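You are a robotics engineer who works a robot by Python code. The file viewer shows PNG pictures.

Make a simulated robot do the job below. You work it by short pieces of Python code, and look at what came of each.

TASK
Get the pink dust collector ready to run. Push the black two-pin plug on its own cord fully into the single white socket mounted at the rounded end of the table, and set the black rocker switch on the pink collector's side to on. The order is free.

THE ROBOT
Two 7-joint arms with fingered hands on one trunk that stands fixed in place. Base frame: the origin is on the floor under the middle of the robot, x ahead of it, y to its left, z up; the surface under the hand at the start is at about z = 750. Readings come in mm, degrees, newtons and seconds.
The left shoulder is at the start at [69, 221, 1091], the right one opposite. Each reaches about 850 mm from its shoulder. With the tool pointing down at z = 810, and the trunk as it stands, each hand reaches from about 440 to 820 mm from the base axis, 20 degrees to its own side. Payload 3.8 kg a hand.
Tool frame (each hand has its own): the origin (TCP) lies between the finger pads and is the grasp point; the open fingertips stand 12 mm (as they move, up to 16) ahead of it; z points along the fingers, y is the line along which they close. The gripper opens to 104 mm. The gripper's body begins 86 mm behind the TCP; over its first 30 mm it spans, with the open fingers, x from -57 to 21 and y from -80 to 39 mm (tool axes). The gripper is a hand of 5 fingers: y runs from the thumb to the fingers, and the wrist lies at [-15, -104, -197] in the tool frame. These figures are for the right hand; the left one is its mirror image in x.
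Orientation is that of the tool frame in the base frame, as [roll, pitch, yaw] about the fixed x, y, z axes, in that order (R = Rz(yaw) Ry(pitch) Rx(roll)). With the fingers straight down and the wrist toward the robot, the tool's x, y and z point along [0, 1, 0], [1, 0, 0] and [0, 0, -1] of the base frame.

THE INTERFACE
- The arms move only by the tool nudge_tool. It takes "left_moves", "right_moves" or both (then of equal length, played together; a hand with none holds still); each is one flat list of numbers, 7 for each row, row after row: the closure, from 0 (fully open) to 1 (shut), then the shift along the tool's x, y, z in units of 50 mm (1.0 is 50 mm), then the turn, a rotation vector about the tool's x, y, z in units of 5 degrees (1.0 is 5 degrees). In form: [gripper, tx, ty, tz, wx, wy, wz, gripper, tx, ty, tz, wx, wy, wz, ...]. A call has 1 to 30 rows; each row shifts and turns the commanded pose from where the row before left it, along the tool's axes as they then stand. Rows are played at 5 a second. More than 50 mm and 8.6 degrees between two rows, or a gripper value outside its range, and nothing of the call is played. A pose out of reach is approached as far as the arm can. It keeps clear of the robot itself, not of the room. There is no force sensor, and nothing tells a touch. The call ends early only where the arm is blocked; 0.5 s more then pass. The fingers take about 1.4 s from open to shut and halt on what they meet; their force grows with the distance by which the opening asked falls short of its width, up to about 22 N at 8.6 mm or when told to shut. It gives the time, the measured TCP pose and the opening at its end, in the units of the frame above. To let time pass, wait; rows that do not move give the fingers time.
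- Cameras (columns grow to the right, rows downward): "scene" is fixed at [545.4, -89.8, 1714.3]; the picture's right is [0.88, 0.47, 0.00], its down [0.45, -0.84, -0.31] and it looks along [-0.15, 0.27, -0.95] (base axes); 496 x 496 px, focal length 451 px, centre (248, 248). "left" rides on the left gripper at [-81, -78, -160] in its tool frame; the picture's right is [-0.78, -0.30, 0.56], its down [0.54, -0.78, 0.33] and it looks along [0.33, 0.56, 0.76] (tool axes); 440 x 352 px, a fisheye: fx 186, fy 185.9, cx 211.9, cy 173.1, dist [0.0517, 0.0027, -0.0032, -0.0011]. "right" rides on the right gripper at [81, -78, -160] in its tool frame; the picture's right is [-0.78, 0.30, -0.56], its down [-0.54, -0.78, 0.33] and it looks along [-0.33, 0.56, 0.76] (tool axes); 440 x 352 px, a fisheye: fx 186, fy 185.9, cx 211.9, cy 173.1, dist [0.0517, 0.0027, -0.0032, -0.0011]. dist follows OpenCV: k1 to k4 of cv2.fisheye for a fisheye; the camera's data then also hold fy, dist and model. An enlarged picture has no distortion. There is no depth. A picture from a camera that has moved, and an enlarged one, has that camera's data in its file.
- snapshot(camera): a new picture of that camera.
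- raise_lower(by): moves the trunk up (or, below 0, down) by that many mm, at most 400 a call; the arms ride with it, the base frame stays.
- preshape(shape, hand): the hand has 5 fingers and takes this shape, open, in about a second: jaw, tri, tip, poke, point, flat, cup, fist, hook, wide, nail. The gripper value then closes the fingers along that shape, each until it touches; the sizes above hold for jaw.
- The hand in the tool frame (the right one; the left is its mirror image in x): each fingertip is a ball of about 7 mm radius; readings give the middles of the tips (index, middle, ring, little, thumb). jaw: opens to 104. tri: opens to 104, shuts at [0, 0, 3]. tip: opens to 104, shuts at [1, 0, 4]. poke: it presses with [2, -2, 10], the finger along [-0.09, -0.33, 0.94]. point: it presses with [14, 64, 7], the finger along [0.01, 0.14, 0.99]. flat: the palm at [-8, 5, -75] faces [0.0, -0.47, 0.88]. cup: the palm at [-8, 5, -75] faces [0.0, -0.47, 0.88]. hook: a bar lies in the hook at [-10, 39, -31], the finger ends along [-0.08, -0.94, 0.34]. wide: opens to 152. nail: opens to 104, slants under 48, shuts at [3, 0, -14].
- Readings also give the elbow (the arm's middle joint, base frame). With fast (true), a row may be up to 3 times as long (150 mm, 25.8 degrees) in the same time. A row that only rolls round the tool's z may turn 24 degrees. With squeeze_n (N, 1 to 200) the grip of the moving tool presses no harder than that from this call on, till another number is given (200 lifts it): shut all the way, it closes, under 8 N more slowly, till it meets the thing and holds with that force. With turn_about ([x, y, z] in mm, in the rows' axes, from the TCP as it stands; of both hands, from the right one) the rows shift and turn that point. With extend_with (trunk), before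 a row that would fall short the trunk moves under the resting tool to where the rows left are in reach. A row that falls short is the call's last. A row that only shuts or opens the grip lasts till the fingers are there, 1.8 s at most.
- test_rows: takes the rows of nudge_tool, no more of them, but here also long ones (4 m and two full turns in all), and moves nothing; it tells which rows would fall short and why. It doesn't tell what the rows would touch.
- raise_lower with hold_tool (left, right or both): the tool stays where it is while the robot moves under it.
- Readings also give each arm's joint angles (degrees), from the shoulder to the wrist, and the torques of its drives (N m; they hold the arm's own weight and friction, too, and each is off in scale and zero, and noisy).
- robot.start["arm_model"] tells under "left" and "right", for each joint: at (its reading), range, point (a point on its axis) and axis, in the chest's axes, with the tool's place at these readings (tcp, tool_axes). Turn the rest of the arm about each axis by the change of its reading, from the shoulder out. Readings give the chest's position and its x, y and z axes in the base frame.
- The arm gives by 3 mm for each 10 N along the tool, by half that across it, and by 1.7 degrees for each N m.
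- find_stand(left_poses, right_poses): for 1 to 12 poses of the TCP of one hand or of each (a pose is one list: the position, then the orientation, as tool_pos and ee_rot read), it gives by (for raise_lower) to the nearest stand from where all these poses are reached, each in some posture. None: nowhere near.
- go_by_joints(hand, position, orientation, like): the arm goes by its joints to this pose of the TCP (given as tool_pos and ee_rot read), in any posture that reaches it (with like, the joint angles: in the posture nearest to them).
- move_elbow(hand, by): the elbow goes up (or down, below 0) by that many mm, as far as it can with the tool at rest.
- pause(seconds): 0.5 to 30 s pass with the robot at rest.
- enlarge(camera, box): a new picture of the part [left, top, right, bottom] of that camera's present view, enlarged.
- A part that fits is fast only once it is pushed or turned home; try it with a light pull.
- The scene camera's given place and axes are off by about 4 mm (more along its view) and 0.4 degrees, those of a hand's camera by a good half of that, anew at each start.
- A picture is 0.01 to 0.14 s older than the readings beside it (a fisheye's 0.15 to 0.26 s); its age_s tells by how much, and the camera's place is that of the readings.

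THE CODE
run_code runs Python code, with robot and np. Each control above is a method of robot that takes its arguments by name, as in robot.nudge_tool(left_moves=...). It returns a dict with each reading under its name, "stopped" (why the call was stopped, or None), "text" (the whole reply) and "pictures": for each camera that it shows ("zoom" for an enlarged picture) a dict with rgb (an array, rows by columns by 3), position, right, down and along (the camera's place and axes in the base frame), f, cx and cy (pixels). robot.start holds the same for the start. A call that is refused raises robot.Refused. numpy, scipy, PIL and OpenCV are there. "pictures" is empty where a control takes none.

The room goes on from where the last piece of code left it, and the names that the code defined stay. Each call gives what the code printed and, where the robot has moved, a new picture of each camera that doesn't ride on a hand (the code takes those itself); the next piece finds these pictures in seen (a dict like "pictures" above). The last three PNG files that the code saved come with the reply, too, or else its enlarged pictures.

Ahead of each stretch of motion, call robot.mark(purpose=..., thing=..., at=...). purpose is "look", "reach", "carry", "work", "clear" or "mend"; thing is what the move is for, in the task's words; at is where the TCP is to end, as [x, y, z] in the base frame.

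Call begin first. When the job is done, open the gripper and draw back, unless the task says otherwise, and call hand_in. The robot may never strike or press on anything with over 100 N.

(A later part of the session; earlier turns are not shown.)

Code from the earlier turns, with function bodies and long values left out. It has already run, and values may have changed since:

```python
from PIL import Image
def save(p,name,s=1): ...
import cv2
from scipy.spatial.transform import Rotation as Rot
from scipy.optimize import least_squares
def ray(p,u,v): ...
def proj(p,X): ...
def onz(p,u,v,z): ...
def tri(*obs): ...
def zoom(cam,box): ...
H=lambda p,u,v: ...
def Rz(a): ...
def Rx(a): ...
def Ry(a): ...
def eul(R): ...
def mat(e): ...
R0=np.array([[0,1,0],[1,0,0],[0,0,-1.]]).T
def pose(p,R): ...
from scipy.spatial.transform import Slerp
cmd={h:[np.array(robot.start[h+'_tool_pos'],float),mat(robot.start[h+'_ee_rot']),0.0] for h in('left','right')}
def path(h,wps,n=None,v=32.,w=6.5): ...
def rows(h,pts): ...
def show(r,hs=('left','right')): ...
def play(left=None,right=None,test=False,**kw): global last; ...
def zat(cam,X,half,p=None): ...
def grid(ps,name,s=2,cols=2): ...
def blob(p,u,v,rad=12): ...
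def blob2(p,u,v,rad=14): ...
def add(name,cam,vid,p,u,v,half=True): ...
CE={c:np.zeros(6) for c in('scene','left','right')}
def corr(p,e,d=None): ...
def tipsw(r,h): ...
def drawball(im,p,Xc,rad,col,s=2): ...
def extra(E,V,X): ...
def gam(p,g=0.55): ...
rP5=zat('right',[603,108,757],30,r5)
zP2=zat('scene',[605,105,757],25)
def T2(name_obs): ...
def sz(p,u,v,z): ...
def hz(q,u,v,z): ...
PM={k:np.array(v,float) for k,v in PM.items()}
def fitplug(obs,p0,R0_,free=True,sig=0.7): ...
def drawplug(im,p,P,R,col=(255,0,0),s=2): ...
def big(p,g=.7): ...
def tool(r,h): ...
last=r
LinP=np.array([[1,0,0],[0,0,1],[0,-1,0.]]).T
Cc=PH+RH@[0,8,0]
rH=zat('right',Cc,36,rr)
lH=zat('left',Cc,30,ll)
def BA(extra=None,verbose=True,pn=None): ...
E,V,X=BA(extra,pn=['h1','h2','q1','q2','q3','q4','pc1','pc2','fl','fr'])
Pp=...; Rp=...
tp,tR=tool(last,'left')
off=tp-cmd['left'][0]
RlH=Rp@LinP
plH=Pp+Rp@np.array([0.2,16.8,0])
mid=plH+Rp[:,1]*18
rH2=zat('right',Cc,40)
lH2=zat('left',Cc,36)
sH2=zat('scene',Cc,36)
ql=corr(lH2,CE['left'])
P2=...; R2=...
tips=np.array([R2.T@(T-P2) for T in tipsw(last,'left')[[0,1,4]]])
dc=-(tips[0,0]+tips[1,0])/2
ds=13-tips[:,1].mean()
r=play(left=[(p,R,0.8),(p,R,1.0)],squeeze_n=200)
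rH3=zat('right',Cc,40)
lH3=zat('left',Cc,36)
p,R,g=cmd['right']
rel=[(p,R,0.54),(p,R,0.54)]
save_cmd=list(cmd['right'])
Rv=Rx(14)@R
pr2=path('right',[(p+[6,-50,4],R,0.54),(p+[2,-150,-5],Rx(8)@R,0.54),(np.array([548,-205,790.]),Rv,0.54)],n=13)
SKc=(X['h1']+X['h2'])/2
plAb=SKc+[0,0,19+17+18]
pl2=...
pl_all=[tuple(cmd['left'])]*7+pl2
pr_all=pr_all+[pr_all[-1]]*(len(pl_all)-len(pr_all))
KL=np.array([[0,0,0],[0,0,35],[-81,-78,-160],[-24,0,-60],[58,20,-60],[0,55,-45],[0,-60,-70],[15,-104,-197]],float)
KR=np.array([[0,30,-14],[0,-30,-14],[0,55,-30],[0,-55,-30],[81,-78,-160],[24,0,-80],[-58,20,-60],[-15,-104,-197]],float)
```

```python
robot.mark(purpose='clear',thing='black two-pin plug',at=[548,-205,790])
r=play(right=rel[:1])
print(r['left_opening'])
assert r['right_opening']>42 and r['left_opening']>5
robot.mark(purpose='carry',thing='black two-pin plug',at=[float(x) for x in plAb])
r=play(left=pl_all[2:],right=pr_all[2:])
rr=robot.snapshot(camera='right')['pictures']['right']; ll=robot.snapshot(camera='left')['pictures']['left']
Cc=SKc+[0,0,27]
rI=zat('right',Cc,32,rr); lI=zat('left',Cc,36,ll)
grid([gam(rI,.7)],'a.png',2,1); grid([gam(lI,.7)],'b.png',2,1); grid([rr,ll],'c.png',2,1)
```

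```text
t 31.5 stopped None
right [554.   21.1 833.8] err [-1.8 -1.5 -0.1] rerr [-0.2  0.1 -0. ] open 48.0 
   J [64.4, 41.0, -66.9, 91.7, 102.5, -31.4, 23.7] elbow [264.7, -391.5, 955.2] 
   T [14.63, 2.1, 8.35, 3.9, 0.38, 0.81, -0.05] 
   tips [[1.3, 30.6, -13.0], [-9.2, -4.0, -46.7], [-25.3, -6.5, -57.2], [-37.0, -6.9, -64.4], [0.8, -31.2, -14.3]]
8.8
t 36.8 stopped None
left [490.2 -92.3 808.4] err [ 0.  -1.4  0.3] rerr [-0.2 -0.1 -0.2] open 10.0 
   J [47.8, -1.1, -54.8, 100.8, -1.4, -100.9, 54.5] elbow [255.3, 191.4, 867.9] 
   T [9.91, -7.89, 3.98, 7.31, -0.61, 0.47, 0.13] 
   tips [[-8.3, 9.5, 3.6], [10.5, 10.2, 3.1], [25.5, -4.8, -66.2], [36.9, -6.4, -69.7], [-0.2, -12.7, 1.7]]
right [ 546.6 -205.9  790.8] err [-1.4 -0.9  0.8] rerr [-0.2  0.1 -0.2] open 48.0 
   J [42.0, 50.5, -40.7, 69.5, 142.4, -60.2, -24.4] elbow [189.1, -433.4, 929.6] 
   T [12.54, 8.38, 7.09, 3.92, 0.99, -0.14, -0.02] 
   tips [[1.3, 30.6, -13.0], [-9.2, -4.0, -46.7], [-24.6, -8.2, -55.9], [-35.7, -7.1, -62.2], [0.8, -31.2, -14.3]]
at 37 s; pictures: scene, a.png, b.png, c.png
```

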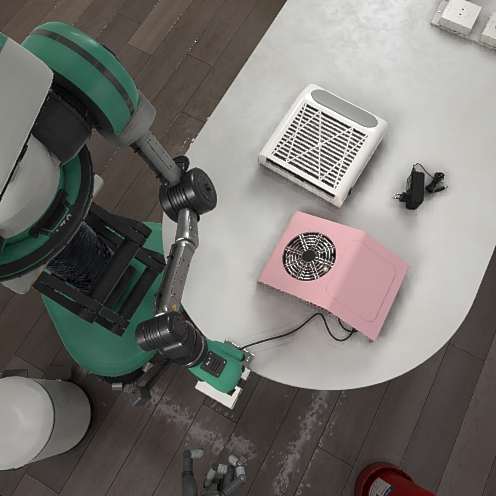

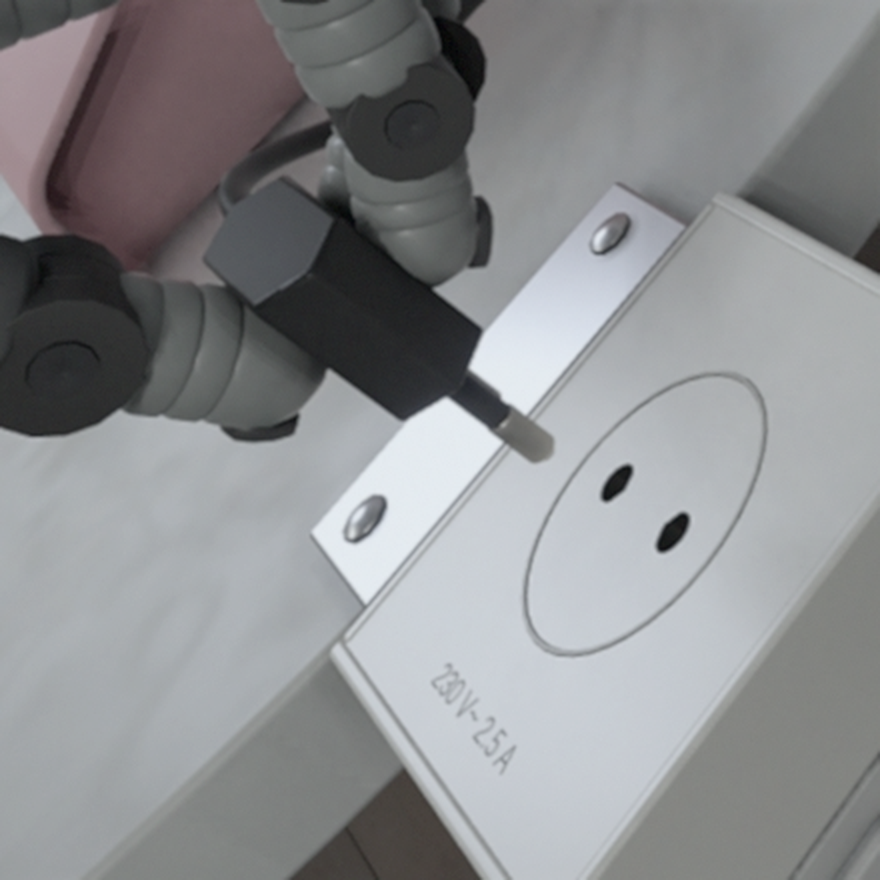

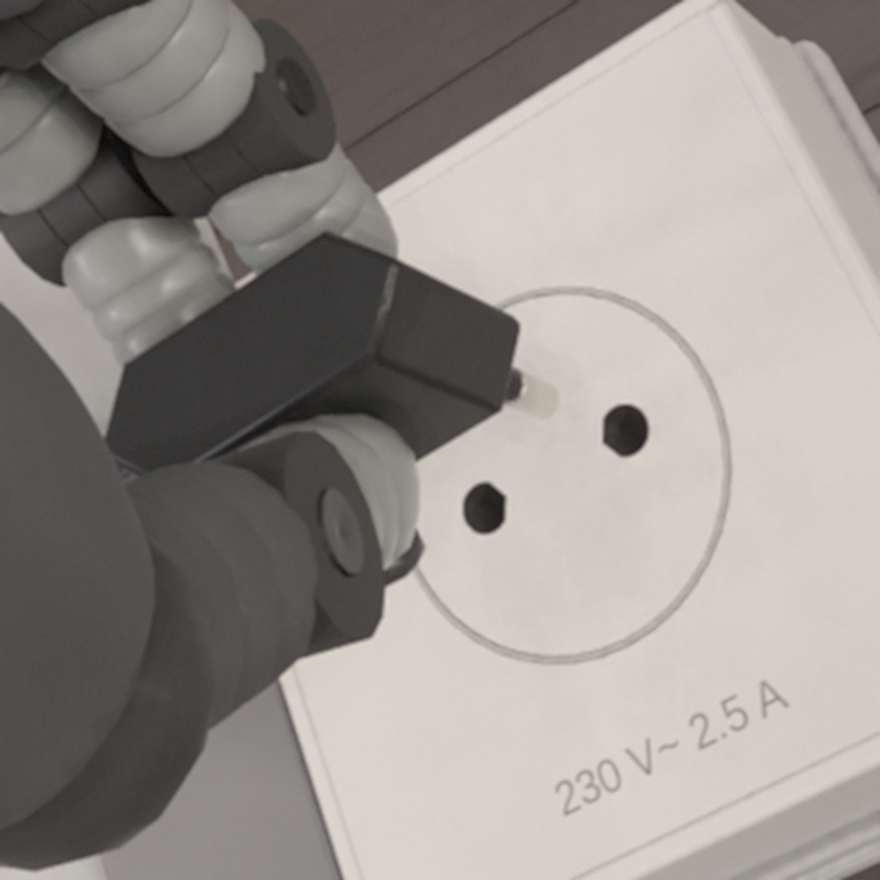

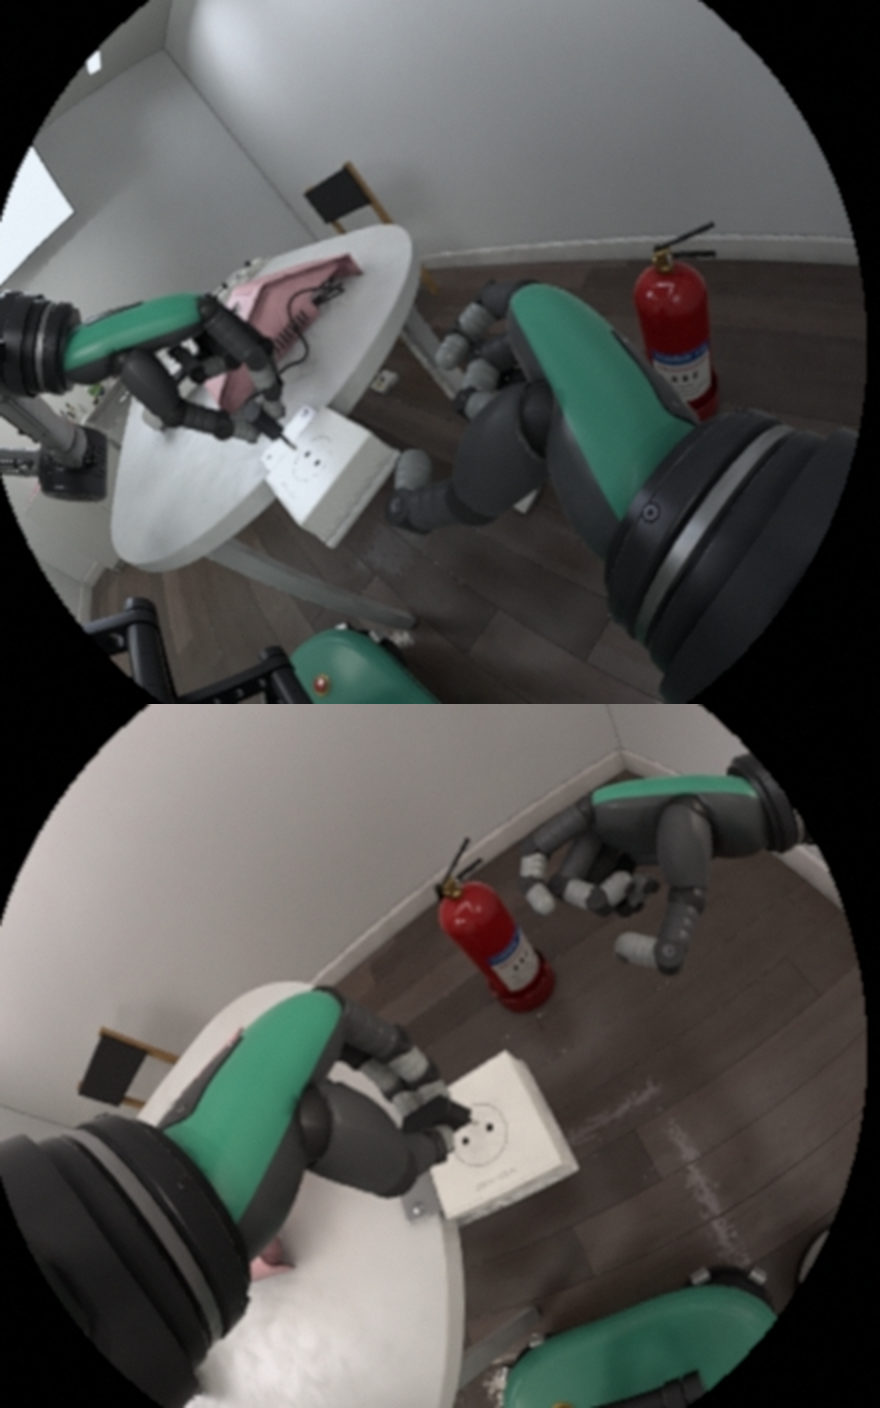

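```python
XS={k:X[k].copy() for k in('h1','h2','sc1','sc2','pc1','pc2','q1','q2','q3','q4')}
def holes(p,cam,rad=16):
    q=corr(p,CE[cam]); return {n:tuple((np.array(blob2(p,*proj(q,XS[n]),rad))+.5)*2-.5) for n in('h1','h2')}
def joint(views,p0,R0_):
    nv=len(views)
    def f(x):
        R=R0_@Rot.from_rotvec(x[3:6]).as_matrix(); r=[]
        for i,(cam,p,o) in enumerate(views):
            d=x[6+6*i:12+6*i]; q=corr(p,CE[cam],d)
            for n,uv in o.items():
                W=XS[n] if n in XS else x[:3]+R@PM[n]
                sg=0.3 if n in('h1','h2') else (0.6 if n in('j1','t1') else 1.3)
                r+=list((proj(q,W)-((np.array(uv)+.5)/2-.5))/sg)
            r+=list(d/[1.2,1.2,1.2,.15,.15,.15])
        return np.array(r)
    s=least_squares(f,np.r_[p0,0,0,0,np.zeros(6*nv)],loss='soft_l1')
    sd=np.sqrt(np.diag(np.linalg.inv(s.jac.T@s.jac)))
    P,R=s.x[:3],R0_@Rot.from_rotvec(s.x[3:6]).as_matrix()
    with np.printoptions(precision=2):
        print('cost',round(s.cost,1),len(s.fun),'max',np.abs(s.fun).max().round(1),'sd',sd[:3],np.degrees(sd[3:6]),'\n views',s.x[6:])
        print('t1-h2',P+R@PM['t1']-XS['h2'],'t2-h1',P+R@PM['t2']-XS['h1'],'face z',P[2]-SKc[2])
        print('rot err (base)',np.degrees(Rot.from_matrix(R@RPS.T).as_rotvec()))
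    return P,R,[corr(p,CE[c],s.x[6+6*i:12+6*i]) for i,(c,p,o) in enumerate(views)]
hv=XS['h1']-XS['h2']; ys=np.degrees(np.arctan2(hv[1],hv[0]))-90; print('socket yaw',ys)
RPS=Rz(ys)@np.array([[0,1,0],[0,0,1],[1,0,0.]]).T
oR=dict(holes(rI,'right'),sc1=(609,233),sc2=(365,518),pc1=(616,183),pc2=(311,534),rl=(308,276),trl=(335,218),trr=(285,177),brr=(204,259),brl=(256,307),tfl=(482,332),bfl=(404,420),j1=(505,419),t1=(549,453))
oL=dict(holes(lI,'left'),trl=(327,231),rl=(396,263),brl=(372,355),trr=(125,365),fl=(520,322),bfl=(503,408),t1=(553,407))
print(oR['h1'],oR['h2'],oL['h1'],oL['h2'])
P,R,qs=joint([('right',rI,oR),('left',lI,oL)],SKc+[0,0,37],RPS)
for q,p,nm in zip(qs,(rI,lI),('a.png','b.png')):
    im=big(p); drawplug(im,q,P,R); Image.fromarray(im).save(nm)
tp,tR=tool(last,'left'); print('plug in left tool',tR.T@(P-tp))
for T in tipsw(last,'left')[[0,1,4]]: print('tip in plug',R.T@(T-P))
```

```text
socket yaw -0.1591482147237997
(np.float64(616.656626506024), np.float64(482.5240963855422)) (np.float64(672.58), np.float64(532.11)) (np.float64(484.42643678160914), np.float64(508.196551724138)) (np.float64(625.1810344827586), np.float64(429.62068965517244))
cost 32.7 60 max 4.9 sd [0.16 0.26 0.26] [0.37 0.58 0.53] 
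 views [-2.56  0.79  0.54  0.12 -0.    0.01 -2.12 -0.99 -1.72 -0.02  0.04  0.04]
t1-h2 [-1.34 -0.84 21.61] t2-h1 [-1.93 -1.   21.46] face z 40.52536940670609
rot err (base) [-0.79  1.5   1.8 ]
plug in left tool [ 0.8 -1.2 13.7]
tip in plug [-9.5 10.3 10.1]
tip in plug [ 9.2 11.1 11.4]
tip in plug [ -0.7  11.7 -11.9]
at 37 s; pictures: a.png, b.png
```

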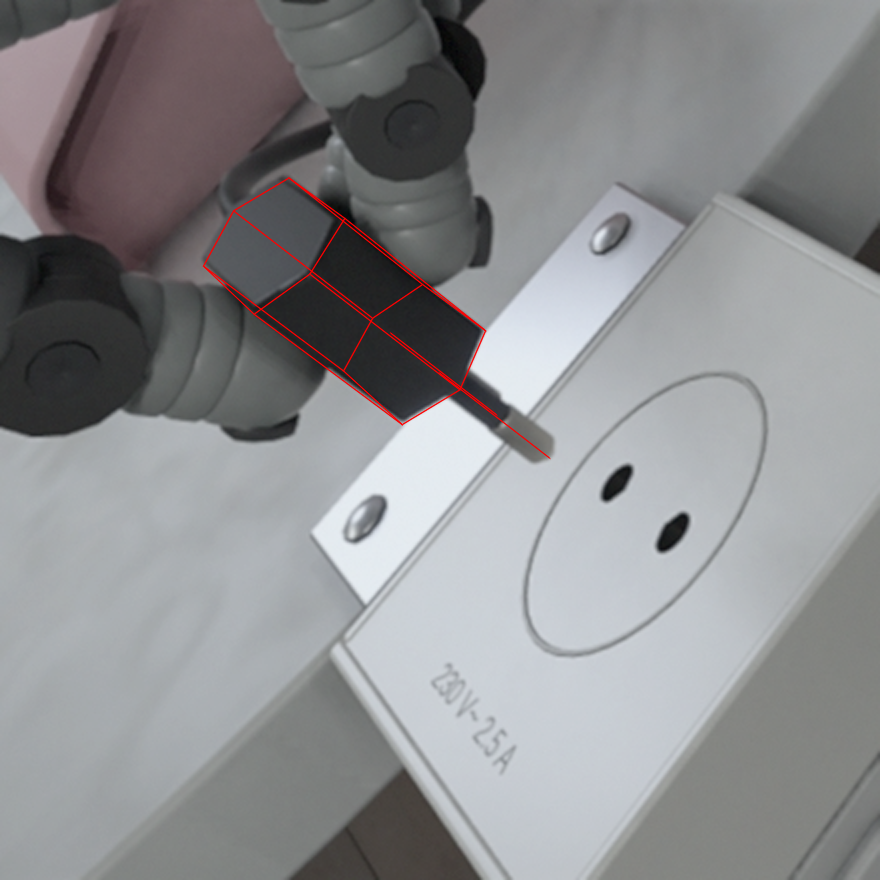

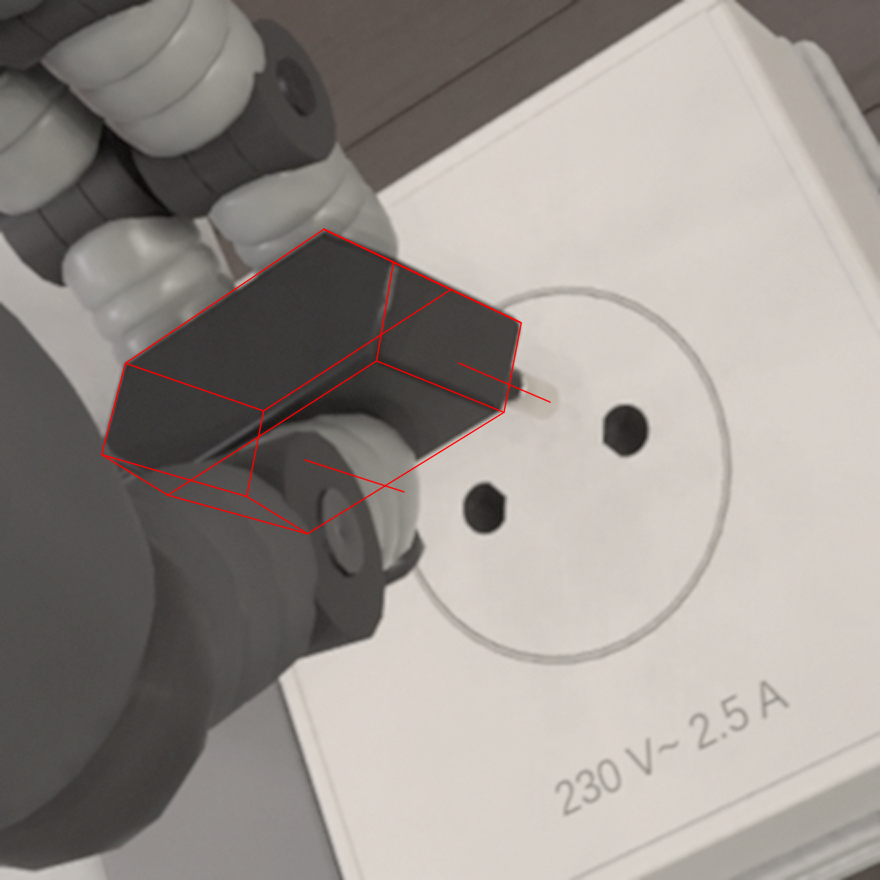

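```python
def model(m):
    w,L,t,a,pl_,jl,e=m
    return {k:np.array(v,float) for k,v in dict(fl=(-w,0,0),fr=(w,0,0),rl=(-w,L,0),rr=(w,L,0),tfl=(-a,e,t),tfr=(a,e,t),trl=(-a,L-e,t),trr=(a,L-e,t),
        bfl=(-a,e,-t),bfr=(a,e,-t),brl=(-a,L-e,-t),brr=(a,L-e,-t),j1=(-9.5,-jl,0),j2=(9.5,-jl,0),t1=(-9.5,-pl_,0),t2=(9.5,-pl_,0),b1=(-9.5,0,0),b2=(9.5,0,0),se=(30.5,15.5,0)).items()}
pk=lambda o:{k:v for k,v in o.items() if k in PM}
sets=[([(corr(zP2,CE['scene']),dict(fl=(310,469),fr=(575,649),rl=(424,294),rr=(687,471),j1=(313,586),j2=(462,688),t1=(270,653),t2=(420,755),tfl=(358,483),tfr=(545,612),trl=(474,310),trr=(657,443))),
        (corr(rP5,CE['right']),dict(fl=(549,604),fr=(673,267),rl=(290,530),j1=(687,559),j2=(754,368),t1=(784,586),t2=(848,392),tfl=(560,522),tfr=(655,285),trl=(311,447),trr=(421,211)))],np.array([605.6,96.4,756]),Rz(-6.4)),
      ([(corr(rH,CE['right']),dict(rl=(202,570),tfl=(513,605),trl=(259,490),tfr=(586,353),trr=(345,234),rr=(336,221),j1=(604,653))),
        (corr(lH,CE['left']),dict(trl=(453,272),rl=(530,311),brl=(517,407),trr=(241,397),bfl=(613,436),bfr=(404,549)))],Pp,Rp),
      ([(corr(lH2,CE['left']),dict(trl=(456,240),rl=(521,272),brl=(503,369),trr=(250,368),bfl=(630,420),bfr=(431,534),brr=(295,498),rr=(230,455)))],Pp,Rp),
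      ([(qs[0],pk(oR)),(qs[1],pk(oL))],P,R)]
def f(x):
    M=model(x[:7]); r=[]; k=7
    for views,p0,R0_ in sets:
        Pq=p0+x[k:k+3]; Rq=R0_@Rot.from_rotvec(x[k+3:k+6]).as_matrix(); k+=6
        for p,o in views:
            d=x[k:k+3]; k+=3; r+=list(d/1.0)
            for n,uv in o.items(): r+=list(proj(p,Pq+d+Rq@M[n])-((np.array(uv)+.5)/2-.5))
    return np.array(r)
nx=7+sum(6+3*len(s[0]) for s in sets); x0=np.zeros(nx); x0[:7]=[16.9,23.2,6.8,11.8,19,10.2,.3]
s=least_squares(f,x0,loss='soft_l1'); print(np.round(s.x[:7],2).tolist(),s.cost,len(s.fun))
PM=model(s.x[:7])
P,R,qs=joint([('right',rI,oR),('left',lI,oL)],SKc+[0,0,37],RPS)
for q,p,nm in zip(qs,(rI,lI),('a.png','b.png')):
    im=big(p); drawplug(im,q,P,R); Image.fromarray(im).save(nm)
```

```text
[16.79, 23.07, 6.46, 11.82, 19.01, 10.3, 0.29] 35.66140245762708 141
cost 23.4 60 max 5.0 sd [0.15 0.25 0.25] [0.33 0.48 0.43] 
 views [-2.76  1.15  1.    0.16 -0.   -0.   -2.02 -1.   -1.17 -0.05  0.04  0.04]
t1-h2 [-1.34 -0.97 21.68] t2-h1 [-1.82 -1.03 21.56] face z 40.62918076673782
rot err (base) [-0.7   1.48  1.45]
at 37 s; pictures: a.png, b.png
```

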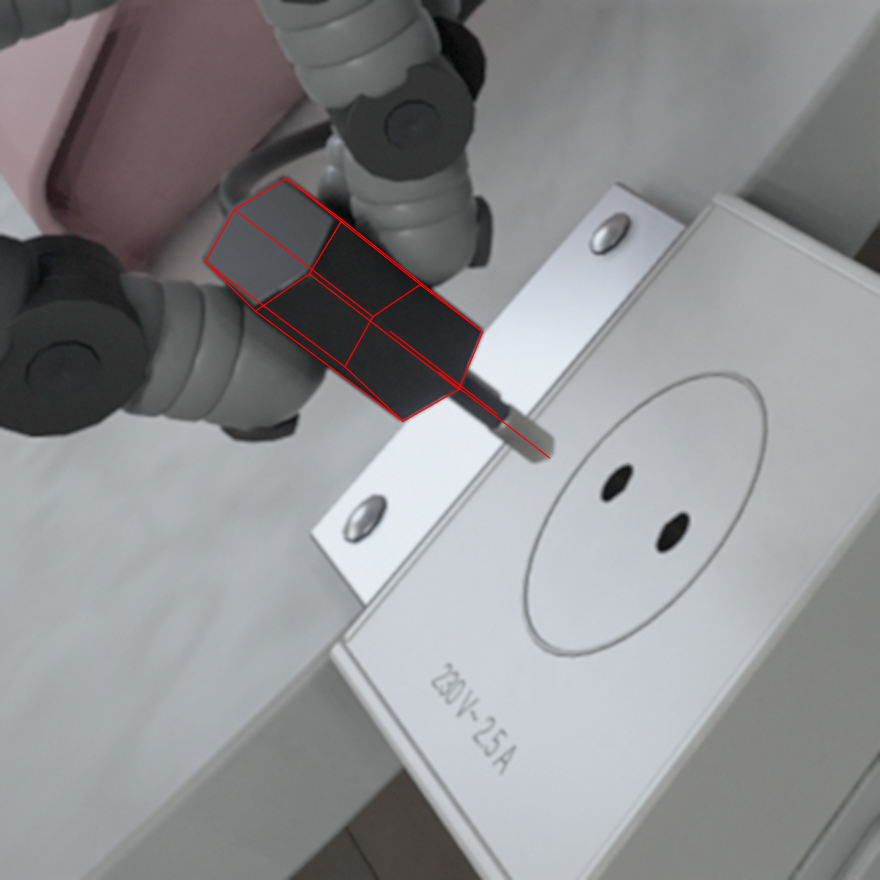

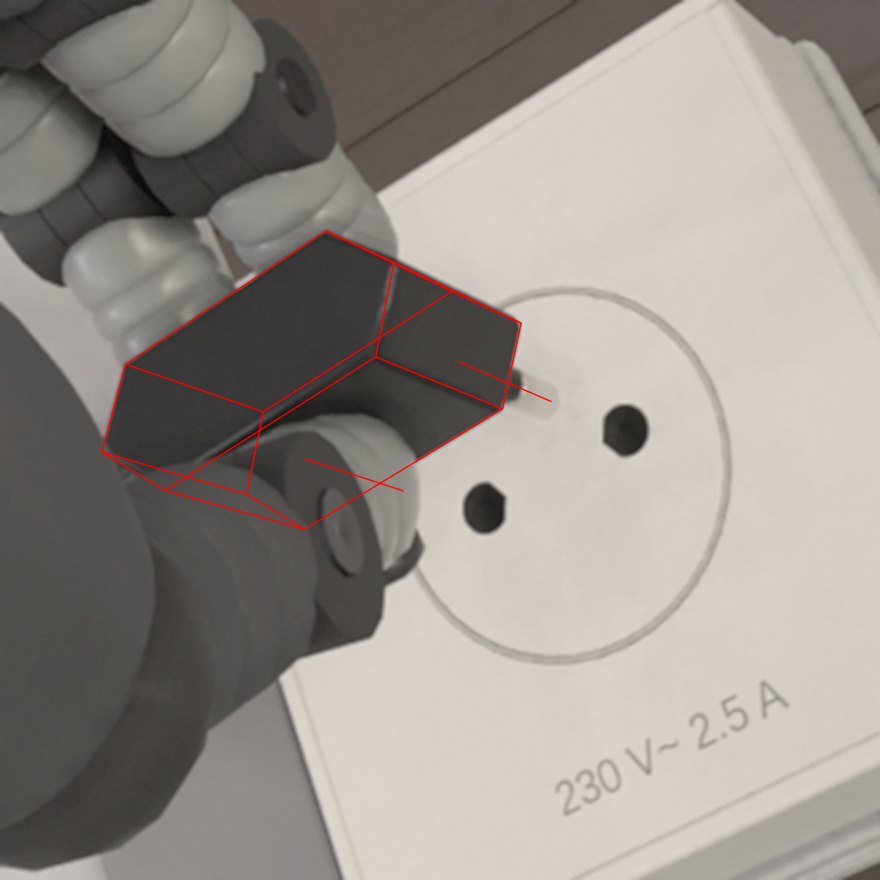

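```python
def corrected(P,R,hgt,rot_gain=1.0):
    tipm=P+R@np.array([0,-19.,0]); dR=Rot.from_rotvec(rot_gain*Rot.from_matrix(RPS@R.T).as_rotvec()).as_matrix()
    tp,tR=tool(last,'left'); tp=P+R@(R.T@(tp-P))
    arm=np.array([0,0,32.7])  # TCP relative to pin tips, approx
    shift=(SKc+[0,0,hgt]-tipm)+(dR@arm-arm)
    p,Rc,g=cmd['left']; return p+shift,dR@Rc
pt,Rt=corrected(P,R,3.0); print(pt-cmd['left'][0])
robot.mark(purpose='work',thing='black two-pin plug into the white socket',at=[float(x) for x in pt-[0,0,22]])
r=play(left=path('left',[(pt+[0,0,7],Rt,1.0),(pt,Rt,1.0)],n=5))
Cc=SKc+[0,0,18]
rI=zat('right',Cc,30); lI=zat('left',Cc,32)
grid([gam(rI,.8)],'a.png',2,1); grid([gam(lI,.9)],'b.png',2,1)
```

```text
[  0.7   0.6 -18.7]
t 38.1 stopped None
left [490.6 -90.7 791.3] err [-0.3 -0.4  1.8] rerr [-0.  -0.1  0. ] open 9.9 
   J [47.1, 0.9, -57.2, 100.6, -2.1, -97.7, 55.3] elbow [251.7, 198.3, 863.1] 
   T [9.47, -7.95, 4.1, 7.29, -0.62, 0.43, 0.17] 
   tips [[-9.0, 9.5, 3.4], [10.5, 10.2, 3.1], [25.5, -4.8, -66.2], [36.9, -6.4, -69.7], [-0.2, -12.7, 1.7]]
at 38 s; pictures: scene, a.png, b.png
```

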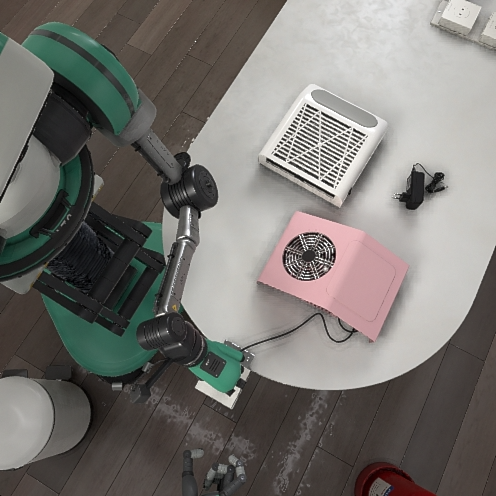

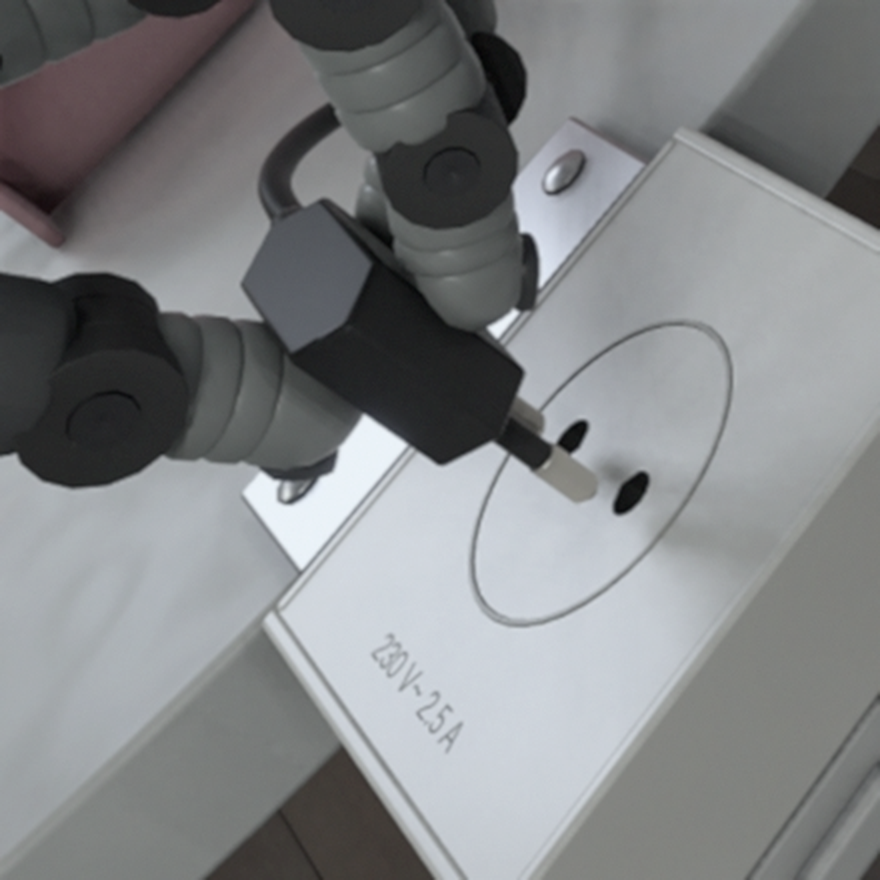

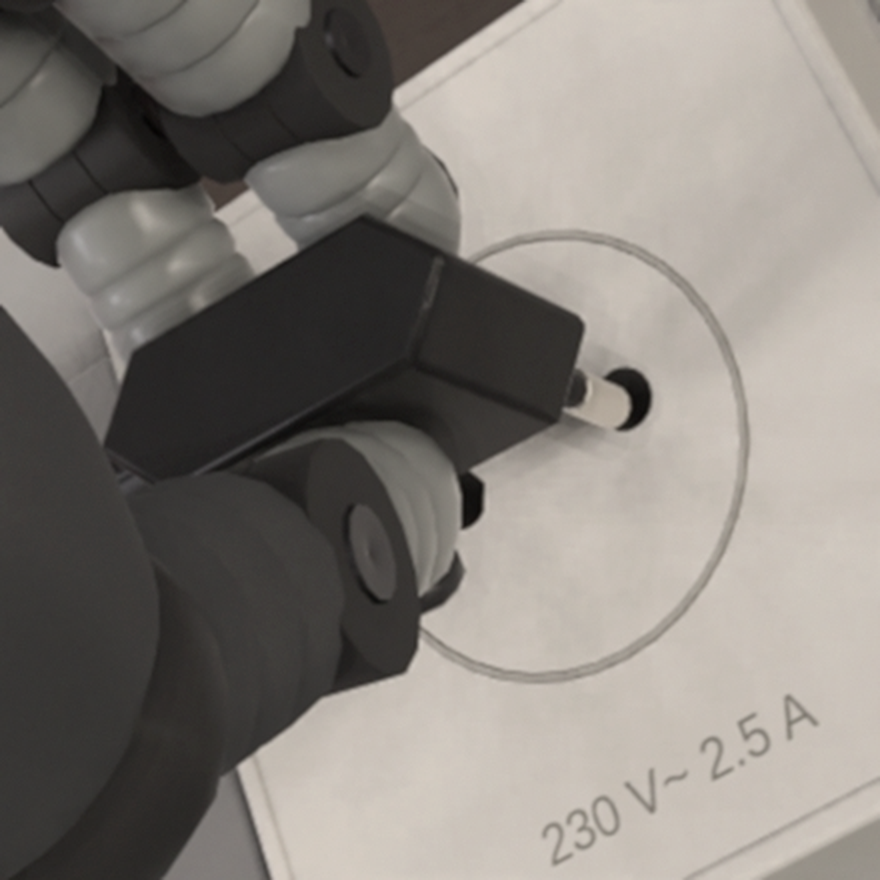

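```python
from scipy.ndimage import map_coordinates, gaussian_filter
def ringfit(p,cam,c0=None,rad=20.6):
    q=corr(p,CE[cam]); g=gaussian_filter(p['rgb'].astype(float).mean(2),0.7); c0=SKc.copy() if c0 is None else c0
    for span in(4.5,1.5):
        pts=[]
        for a in np.radians(np.arange(0,360,4)):
            rs=np.arange(rad-span,rad+span,0.05); W=[c0+r*np.array([np.cos(a),np.sin(a),0]) for r in rs]
            uv=np.array([proj(q,w) for w in W]); 
            if uv.min()<1 or uv.max()>g.shape[0]-2: continue
            v=map_coordinates(g,[uv[:,1],uv[:,0]],order=1); k=np.argmin(v)
            if 8<k<len(v)-9 and min(v[0],v[-1])>0.8*np.percentile(g,75) and v[k]<min(v[0],v[-1])-12: pts.append(W[k][:2])
        pts=np.array(pts); s=least_squares(lambda x:(np.linalg.norm(pts-x[:2],axis=1)-x[2])/.15,[c0[0],c0[1],rad],loss='cauchy')
        c0=np.array([s.x[0],s.x[1],SKc[2]]); rad=s.x[2]
    print(cam,'ring',len(pts),np.round(c0-SKc,2).tolist(),round(rad,2),'rms',np.round(np.median(np.abs(s.fun))*.15,2))
    return {n:tuple((proj(q,XS[n]+c0-SKc)+.5)*2-.5) for n in('h1','h2')}
hR=ringfit(rI,'right'); hL=ringfit(lI,'left'); print(np.round(list(hR.values())),np.round(list(hL.values())))
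oR=dict(hR,sc1=(564,172),pc1=(572,118),pc2=(242,494),rl=(347,322),trl=(374,262),trr=(325,198),brr=(243,286),brl=(291,354),tfl=(524,373),bfl=(442,465),j1=(546,460),t1=(593,495))
oL=dict(hL,trl=(364,213),rl=(442,255),brl=(413,360),trr=(135,352),fl=(584,321),bfl=(559,420),t1=(626,414))
P,R,qs=joint([('right',rI,oR),('left',lI,oL)],SKc+[0,0,22],RPS)
for q,p,nm in zip(qs,(rI,lI),('a.png','b.png')):
    im=big(p); drawplug(im,q,P,R)
    for n in('h1','h2'):
        a=((proj(q,XS[n])+.5)*2-.5).round().astype(int); b=((proj(q,XS[n]+[0,0,15])+.5)*2-.5).round().astype(int); cv2.line(im,tuple(map(int,a)),tuple(map(int,b)),(0,255,0),1,cv2.LINE_AA)
    Image.fromarray(im).save(nm)
```

```text
right ring 85 [1.48, -3.42, 0.0] 20.19 rms 0.11
left ring 59 [0.16, -1.41, 0.0] 19.92 rms 0.09
[[571. 439.]
 [630. 493.]] [[461. 500.]
 [628. 399.]]
cost 17.2 58 max 3.4 sd [0.12 0.19 0.2 ] [0.3  0.41 0.32] 
 views [-2.32  0.97  1.2   0.1  -0.08  0.02 -1.25  0.56 -0.41 -0.04  0.02 -0.03]
t1-h2 [-2.7  -0.79  4.33] t2-h1 [-1.77 -0.87  4.21] face z 23.28170629187764
rot err (base) [-0.68  0.8  -2.82]
at 38 s; pictures: a.png, b.png
```

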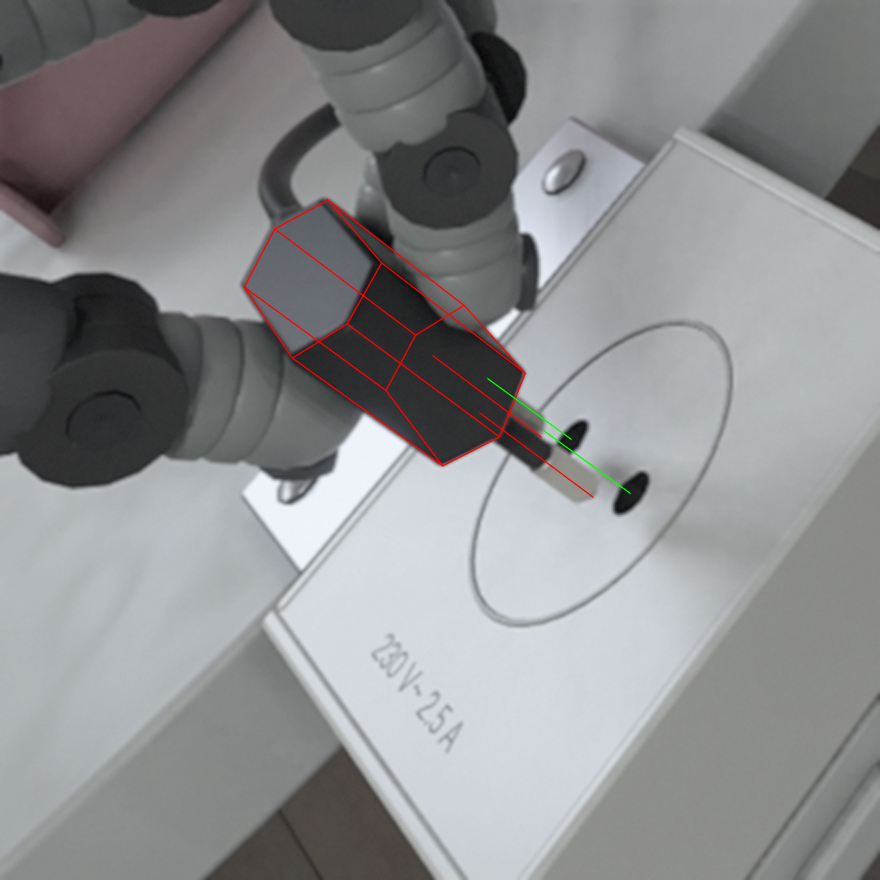

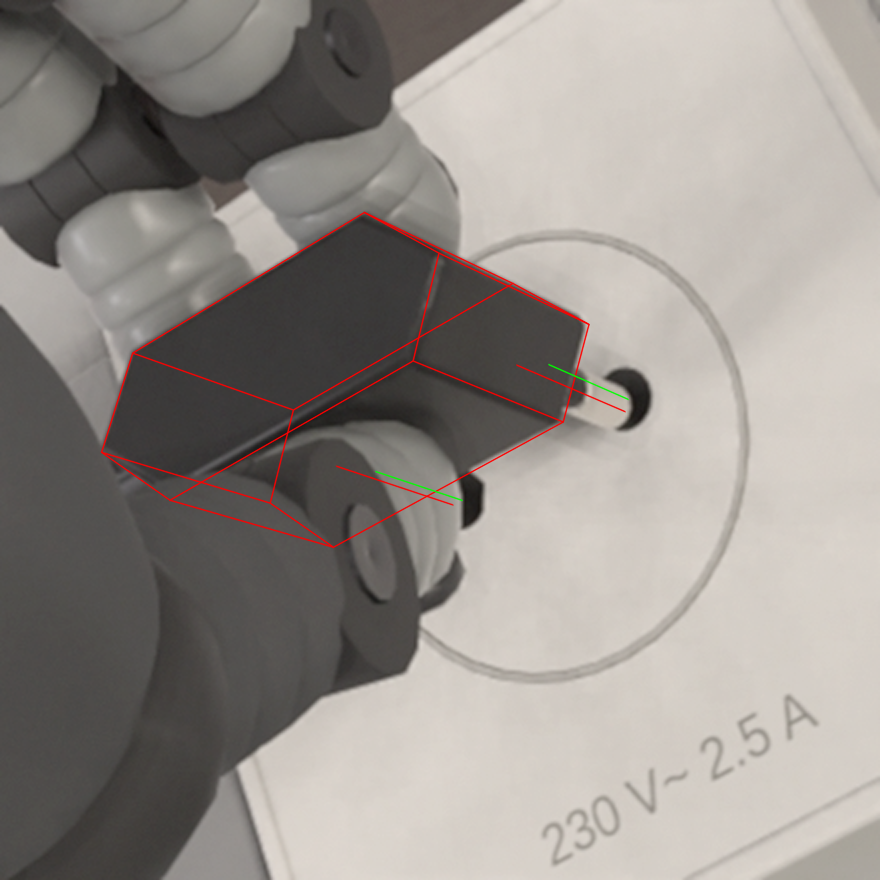

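```python
pt,Rt=corrected(P,R,1.6); print(pt-cmd['left'][0])
r=play(left=path('left',[(pt,Rt,1.0)],n=3))
Cc=SKc+[0,0,16]
rI=zat('right',Cc,30); lI=zat('left',Cc,32)
hR=ringfit(rI,'right',rad=20.1); hL=ringfit(lI,'left',rad=20.0)
def guide(p,h,cam,nm):
    im=big(p,.85); q=corr(p,CE[cam])
    for n in('h1','h2'):
        d=(proj(q,XS[n]+[0,0,12])-proj(q,XS[n]))*2; a=np.array(h[n]); cv2.line(im,tuple(map(int,a*8)),tuple(map(int,(a+d)*8)),(0,255,0),1,cv2.LINE_AA,3)
    Image.fromarray(im).save(nm)
guide(rI,hR,'right','a.png'); guide(lI,hL,'left','b.png')
```

```text
[ 1.8  0.4 -2.7]
t 39.1 stopped None
left [491.1 -88.9 786.3] err [-1.6  1.  -0.5] rerr [ 0.2  0.2 -0.2] open 10.1 
   J [47.2, -0.1, -57.9, 99.1, -4.3, -98.8, 57.3] elbow [251.6, 197.8, 862.9] 
   T [9.68, -6.76, 3.83, 7.49, -0.66, 0.44, 0.13] 
   tips [[-7.7, 10.3, 2.8], [10.5, 10.2, 3.1], [25.5, -4.8, -66.2], [36.9, -6.4, -69.7], [-0.5, -11.6, 2.2]]
right ring 79 [1.37, -3.36, 0.0] 20.24 rms 0.09
left ring 58 [-0.12, -0.74, 0.0] 20.02 rms 0.09
at 39 s; pictures: scene, a.png, b.png
```

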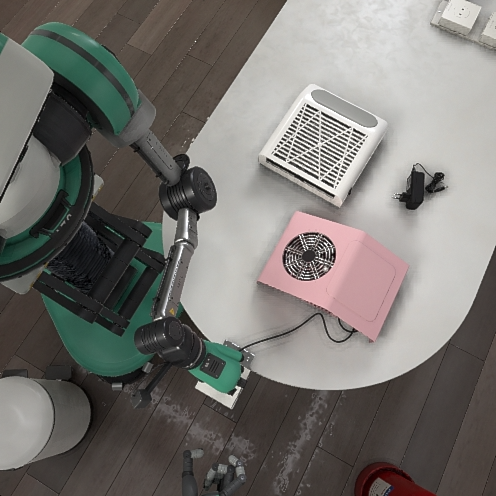

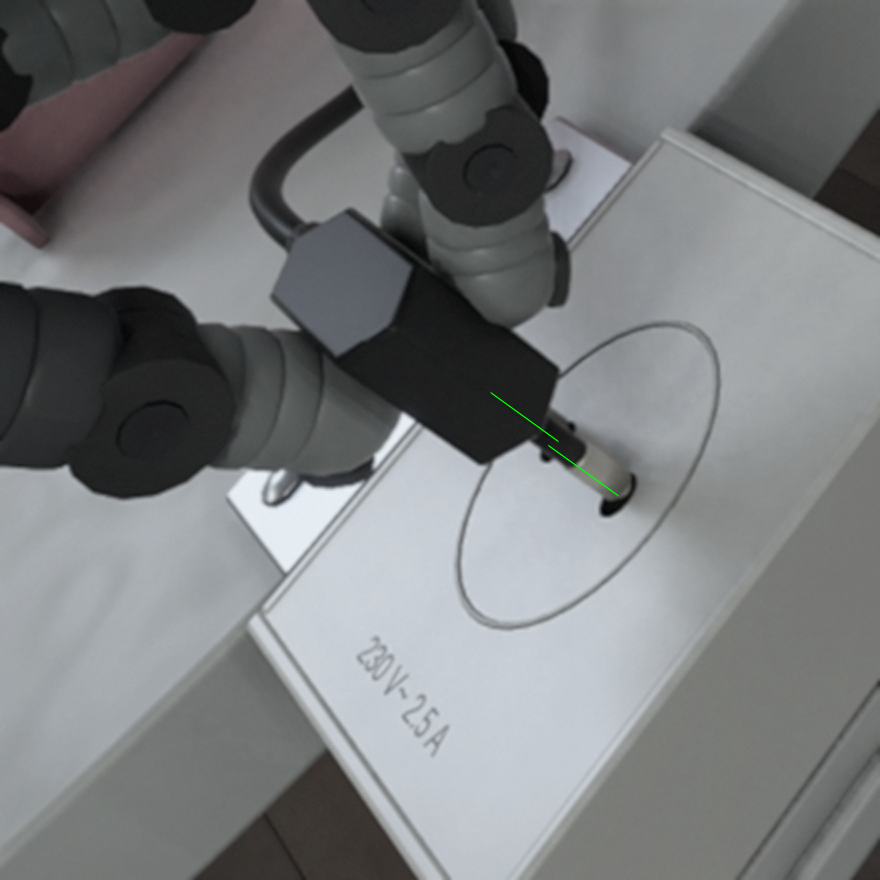

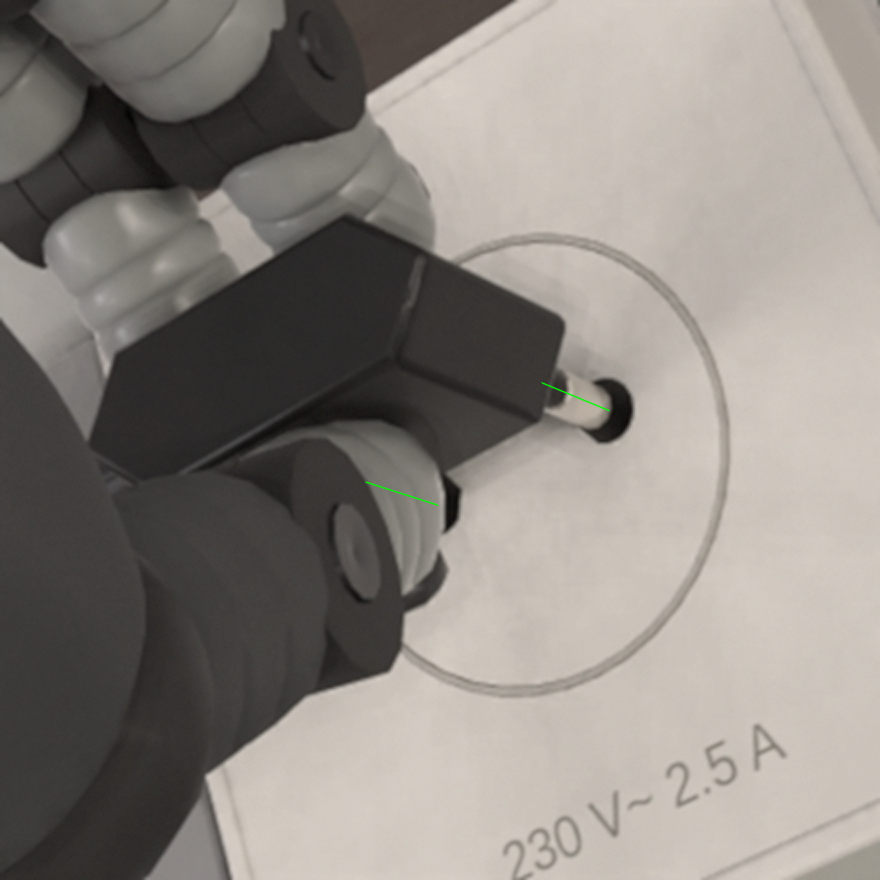

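```python
oR=dict(hR,pc1=(558,118),pc2=(227,496),rl=(390,325),trl=(415,267),trr=(350,208),brr=(271,297),brl=(337,358),tfl=(559,370),bfl=(481,465),j1=(580,455),t1=(626,491))
oL=dict(hL,trl=(346,213),rl=(425,255),brl=(397,360),trr=(116,354),fl=(566,320),bfl=(542,418),t1=(605,412))
P,R,qs=joint([('right',rI,oR),('left',lI,oL)],SKc+[0,0,20],RPS)
```

```text
cost 12.4 56 max 3.2 sd [0.11 0.18 0.19] [0.26 0.41 0.32] 
 views [-2.34  0.67  1.15  0.05 -0.05  0.02 -0.67  0.19  0.14 -0.02  0.01 -0.02]
t1-h2 [ 0.83  0.91 -1.2 ] t2-h1 [ 0.73  0.86 -0.92] face z 17.951725337711764
rot err (base) [ 0.51 -0.13  0.29]
at 39 s; pictures: none, as the robot has not moved
```

```python
p,Rc,g=cmd['left']; p1=p+[-0.7,-0.8,0]
r=play(left=[(p1+[0,0,-0.7],Rc,1),(p1+[0,0,-2.5],Rc,1),(p1+[0,0,-5],Rc,1),(p1+[0,0,-7.5],Rc,1),(p1+[0,0,-9],Rc,1)])
Cc=SKc+[0,0,14]
rI=zat('right',Cc,30); lI=zat('left',Cc,32)
hR=ringfit(rI,'right',rad=20.1); hL=ringfit(lI,'left',rad=20.0)
guide(rI,hR,'right','a.png'); guide(lI,hL,'left','b.png')
```

```text
t 40.6 stopped None
left [490.6 -91.7 782. ] err [-1.4 -1.   4.2] rerr [-0.  -0.  -0.1] open 10.0 
   J [46.6, 0.0, -58.3, 98.7, -4.8, -97.9, 57.7] elbow [251.0, 195.6, 861.0] 
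   T [7.05, -4.89, 2.6, 5.18, -0.12, -0.06, 0.13] 
   tips [[-7.7, 10.3, 2.8], [10.5, 10.2, 3.1], [25.5, -4.8, -66.2], [36.9, -6.4, -69.7], [2.0, -11.6, 1.7]]
right ring 73 [1.4, -3.35, 0.0] 20.19 rms 0.12
left ring 53 [-0.04, -0.86, 0.0] 20.03 rms 0.08
at 41 s; pictures: scene, a.png, b.png
```

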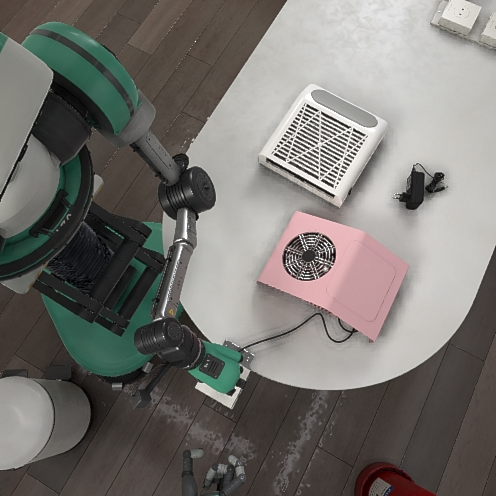

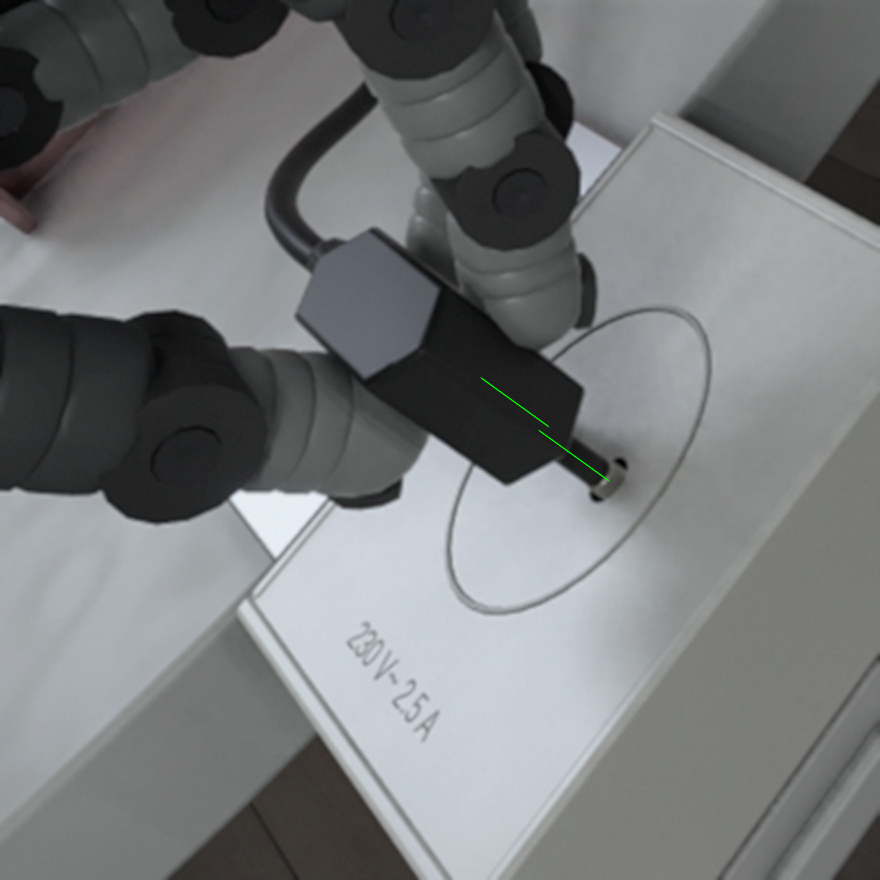

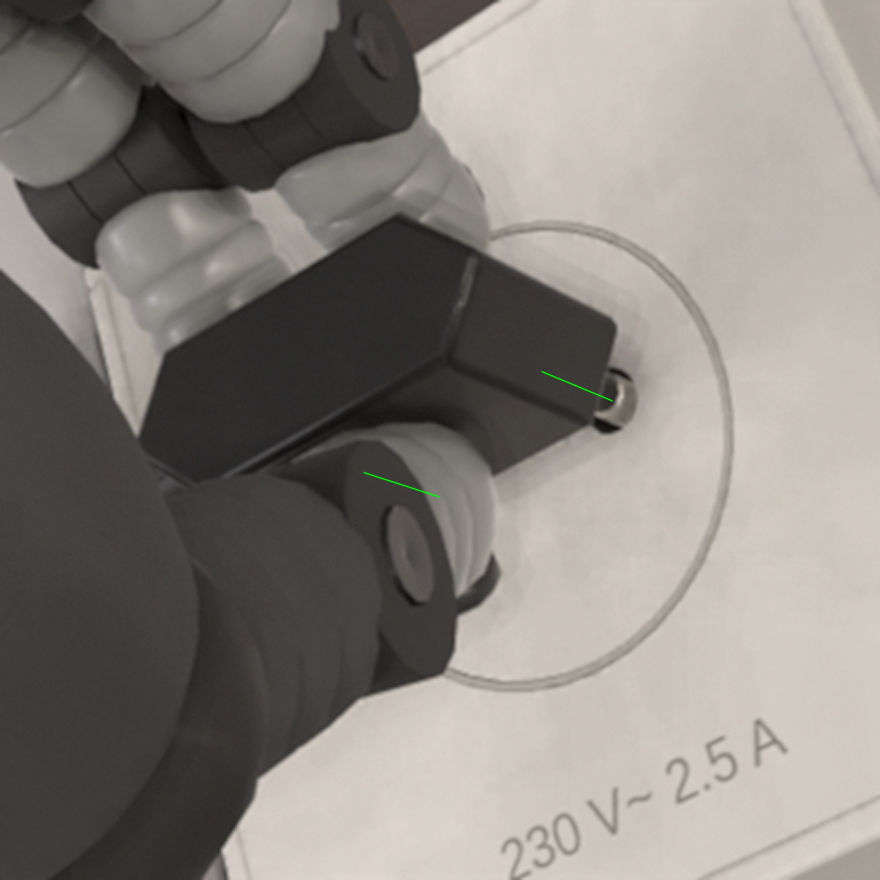

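```python
p,Rc,g=cmd['left']; p1=p+[0,0.4,0]
r=play(left=[(p1+[0,0,-d],Rc,1) for d in(1.5,4,6.5,9,11.5,13.5,14.5)])
Cc=SKc+[0,0,10]
rI=zat('right',Cc,30); lI=zat('left',Cc,32)
hR=ringfit(rI,'right',rad=20.1); hL=ringfit(lI,'left',rad=20.0)
guide(rI,hR,'right','a.png'); guide(lI,hL,'left','b.png')
```

```text
t 42.2 stopped None
left [490.5 -91.6 773.9] err [-1.5 -1.3 10.6] rerr [-0.2 -0.3 -0.1] open 10.6 
   J [45.9, 0.3, -58.6, 98.1, -5.4, -96.3, 58.2] elbow [245.9, 200.7, 858.5] 
   T [3.17, -2.48, 0.6, 0.23, 0.73, -0.6, 0.04] 
   tips [[-7.7, 10.3, 2.8], [10.5, 10.2, 3.1], [25.5, -4.8, -66.2], [36.9, -6.4, -69.7], [2.0, -11.6, 1.7]]
right ring 60 [0.4, 0.83, 0.0] 20.39 rms 0.12
left ring 44 [-1.05, 0.58, 0.0] 20.11 rms 0.05
at 42 s; pictures: scene, a.png, b.png
```

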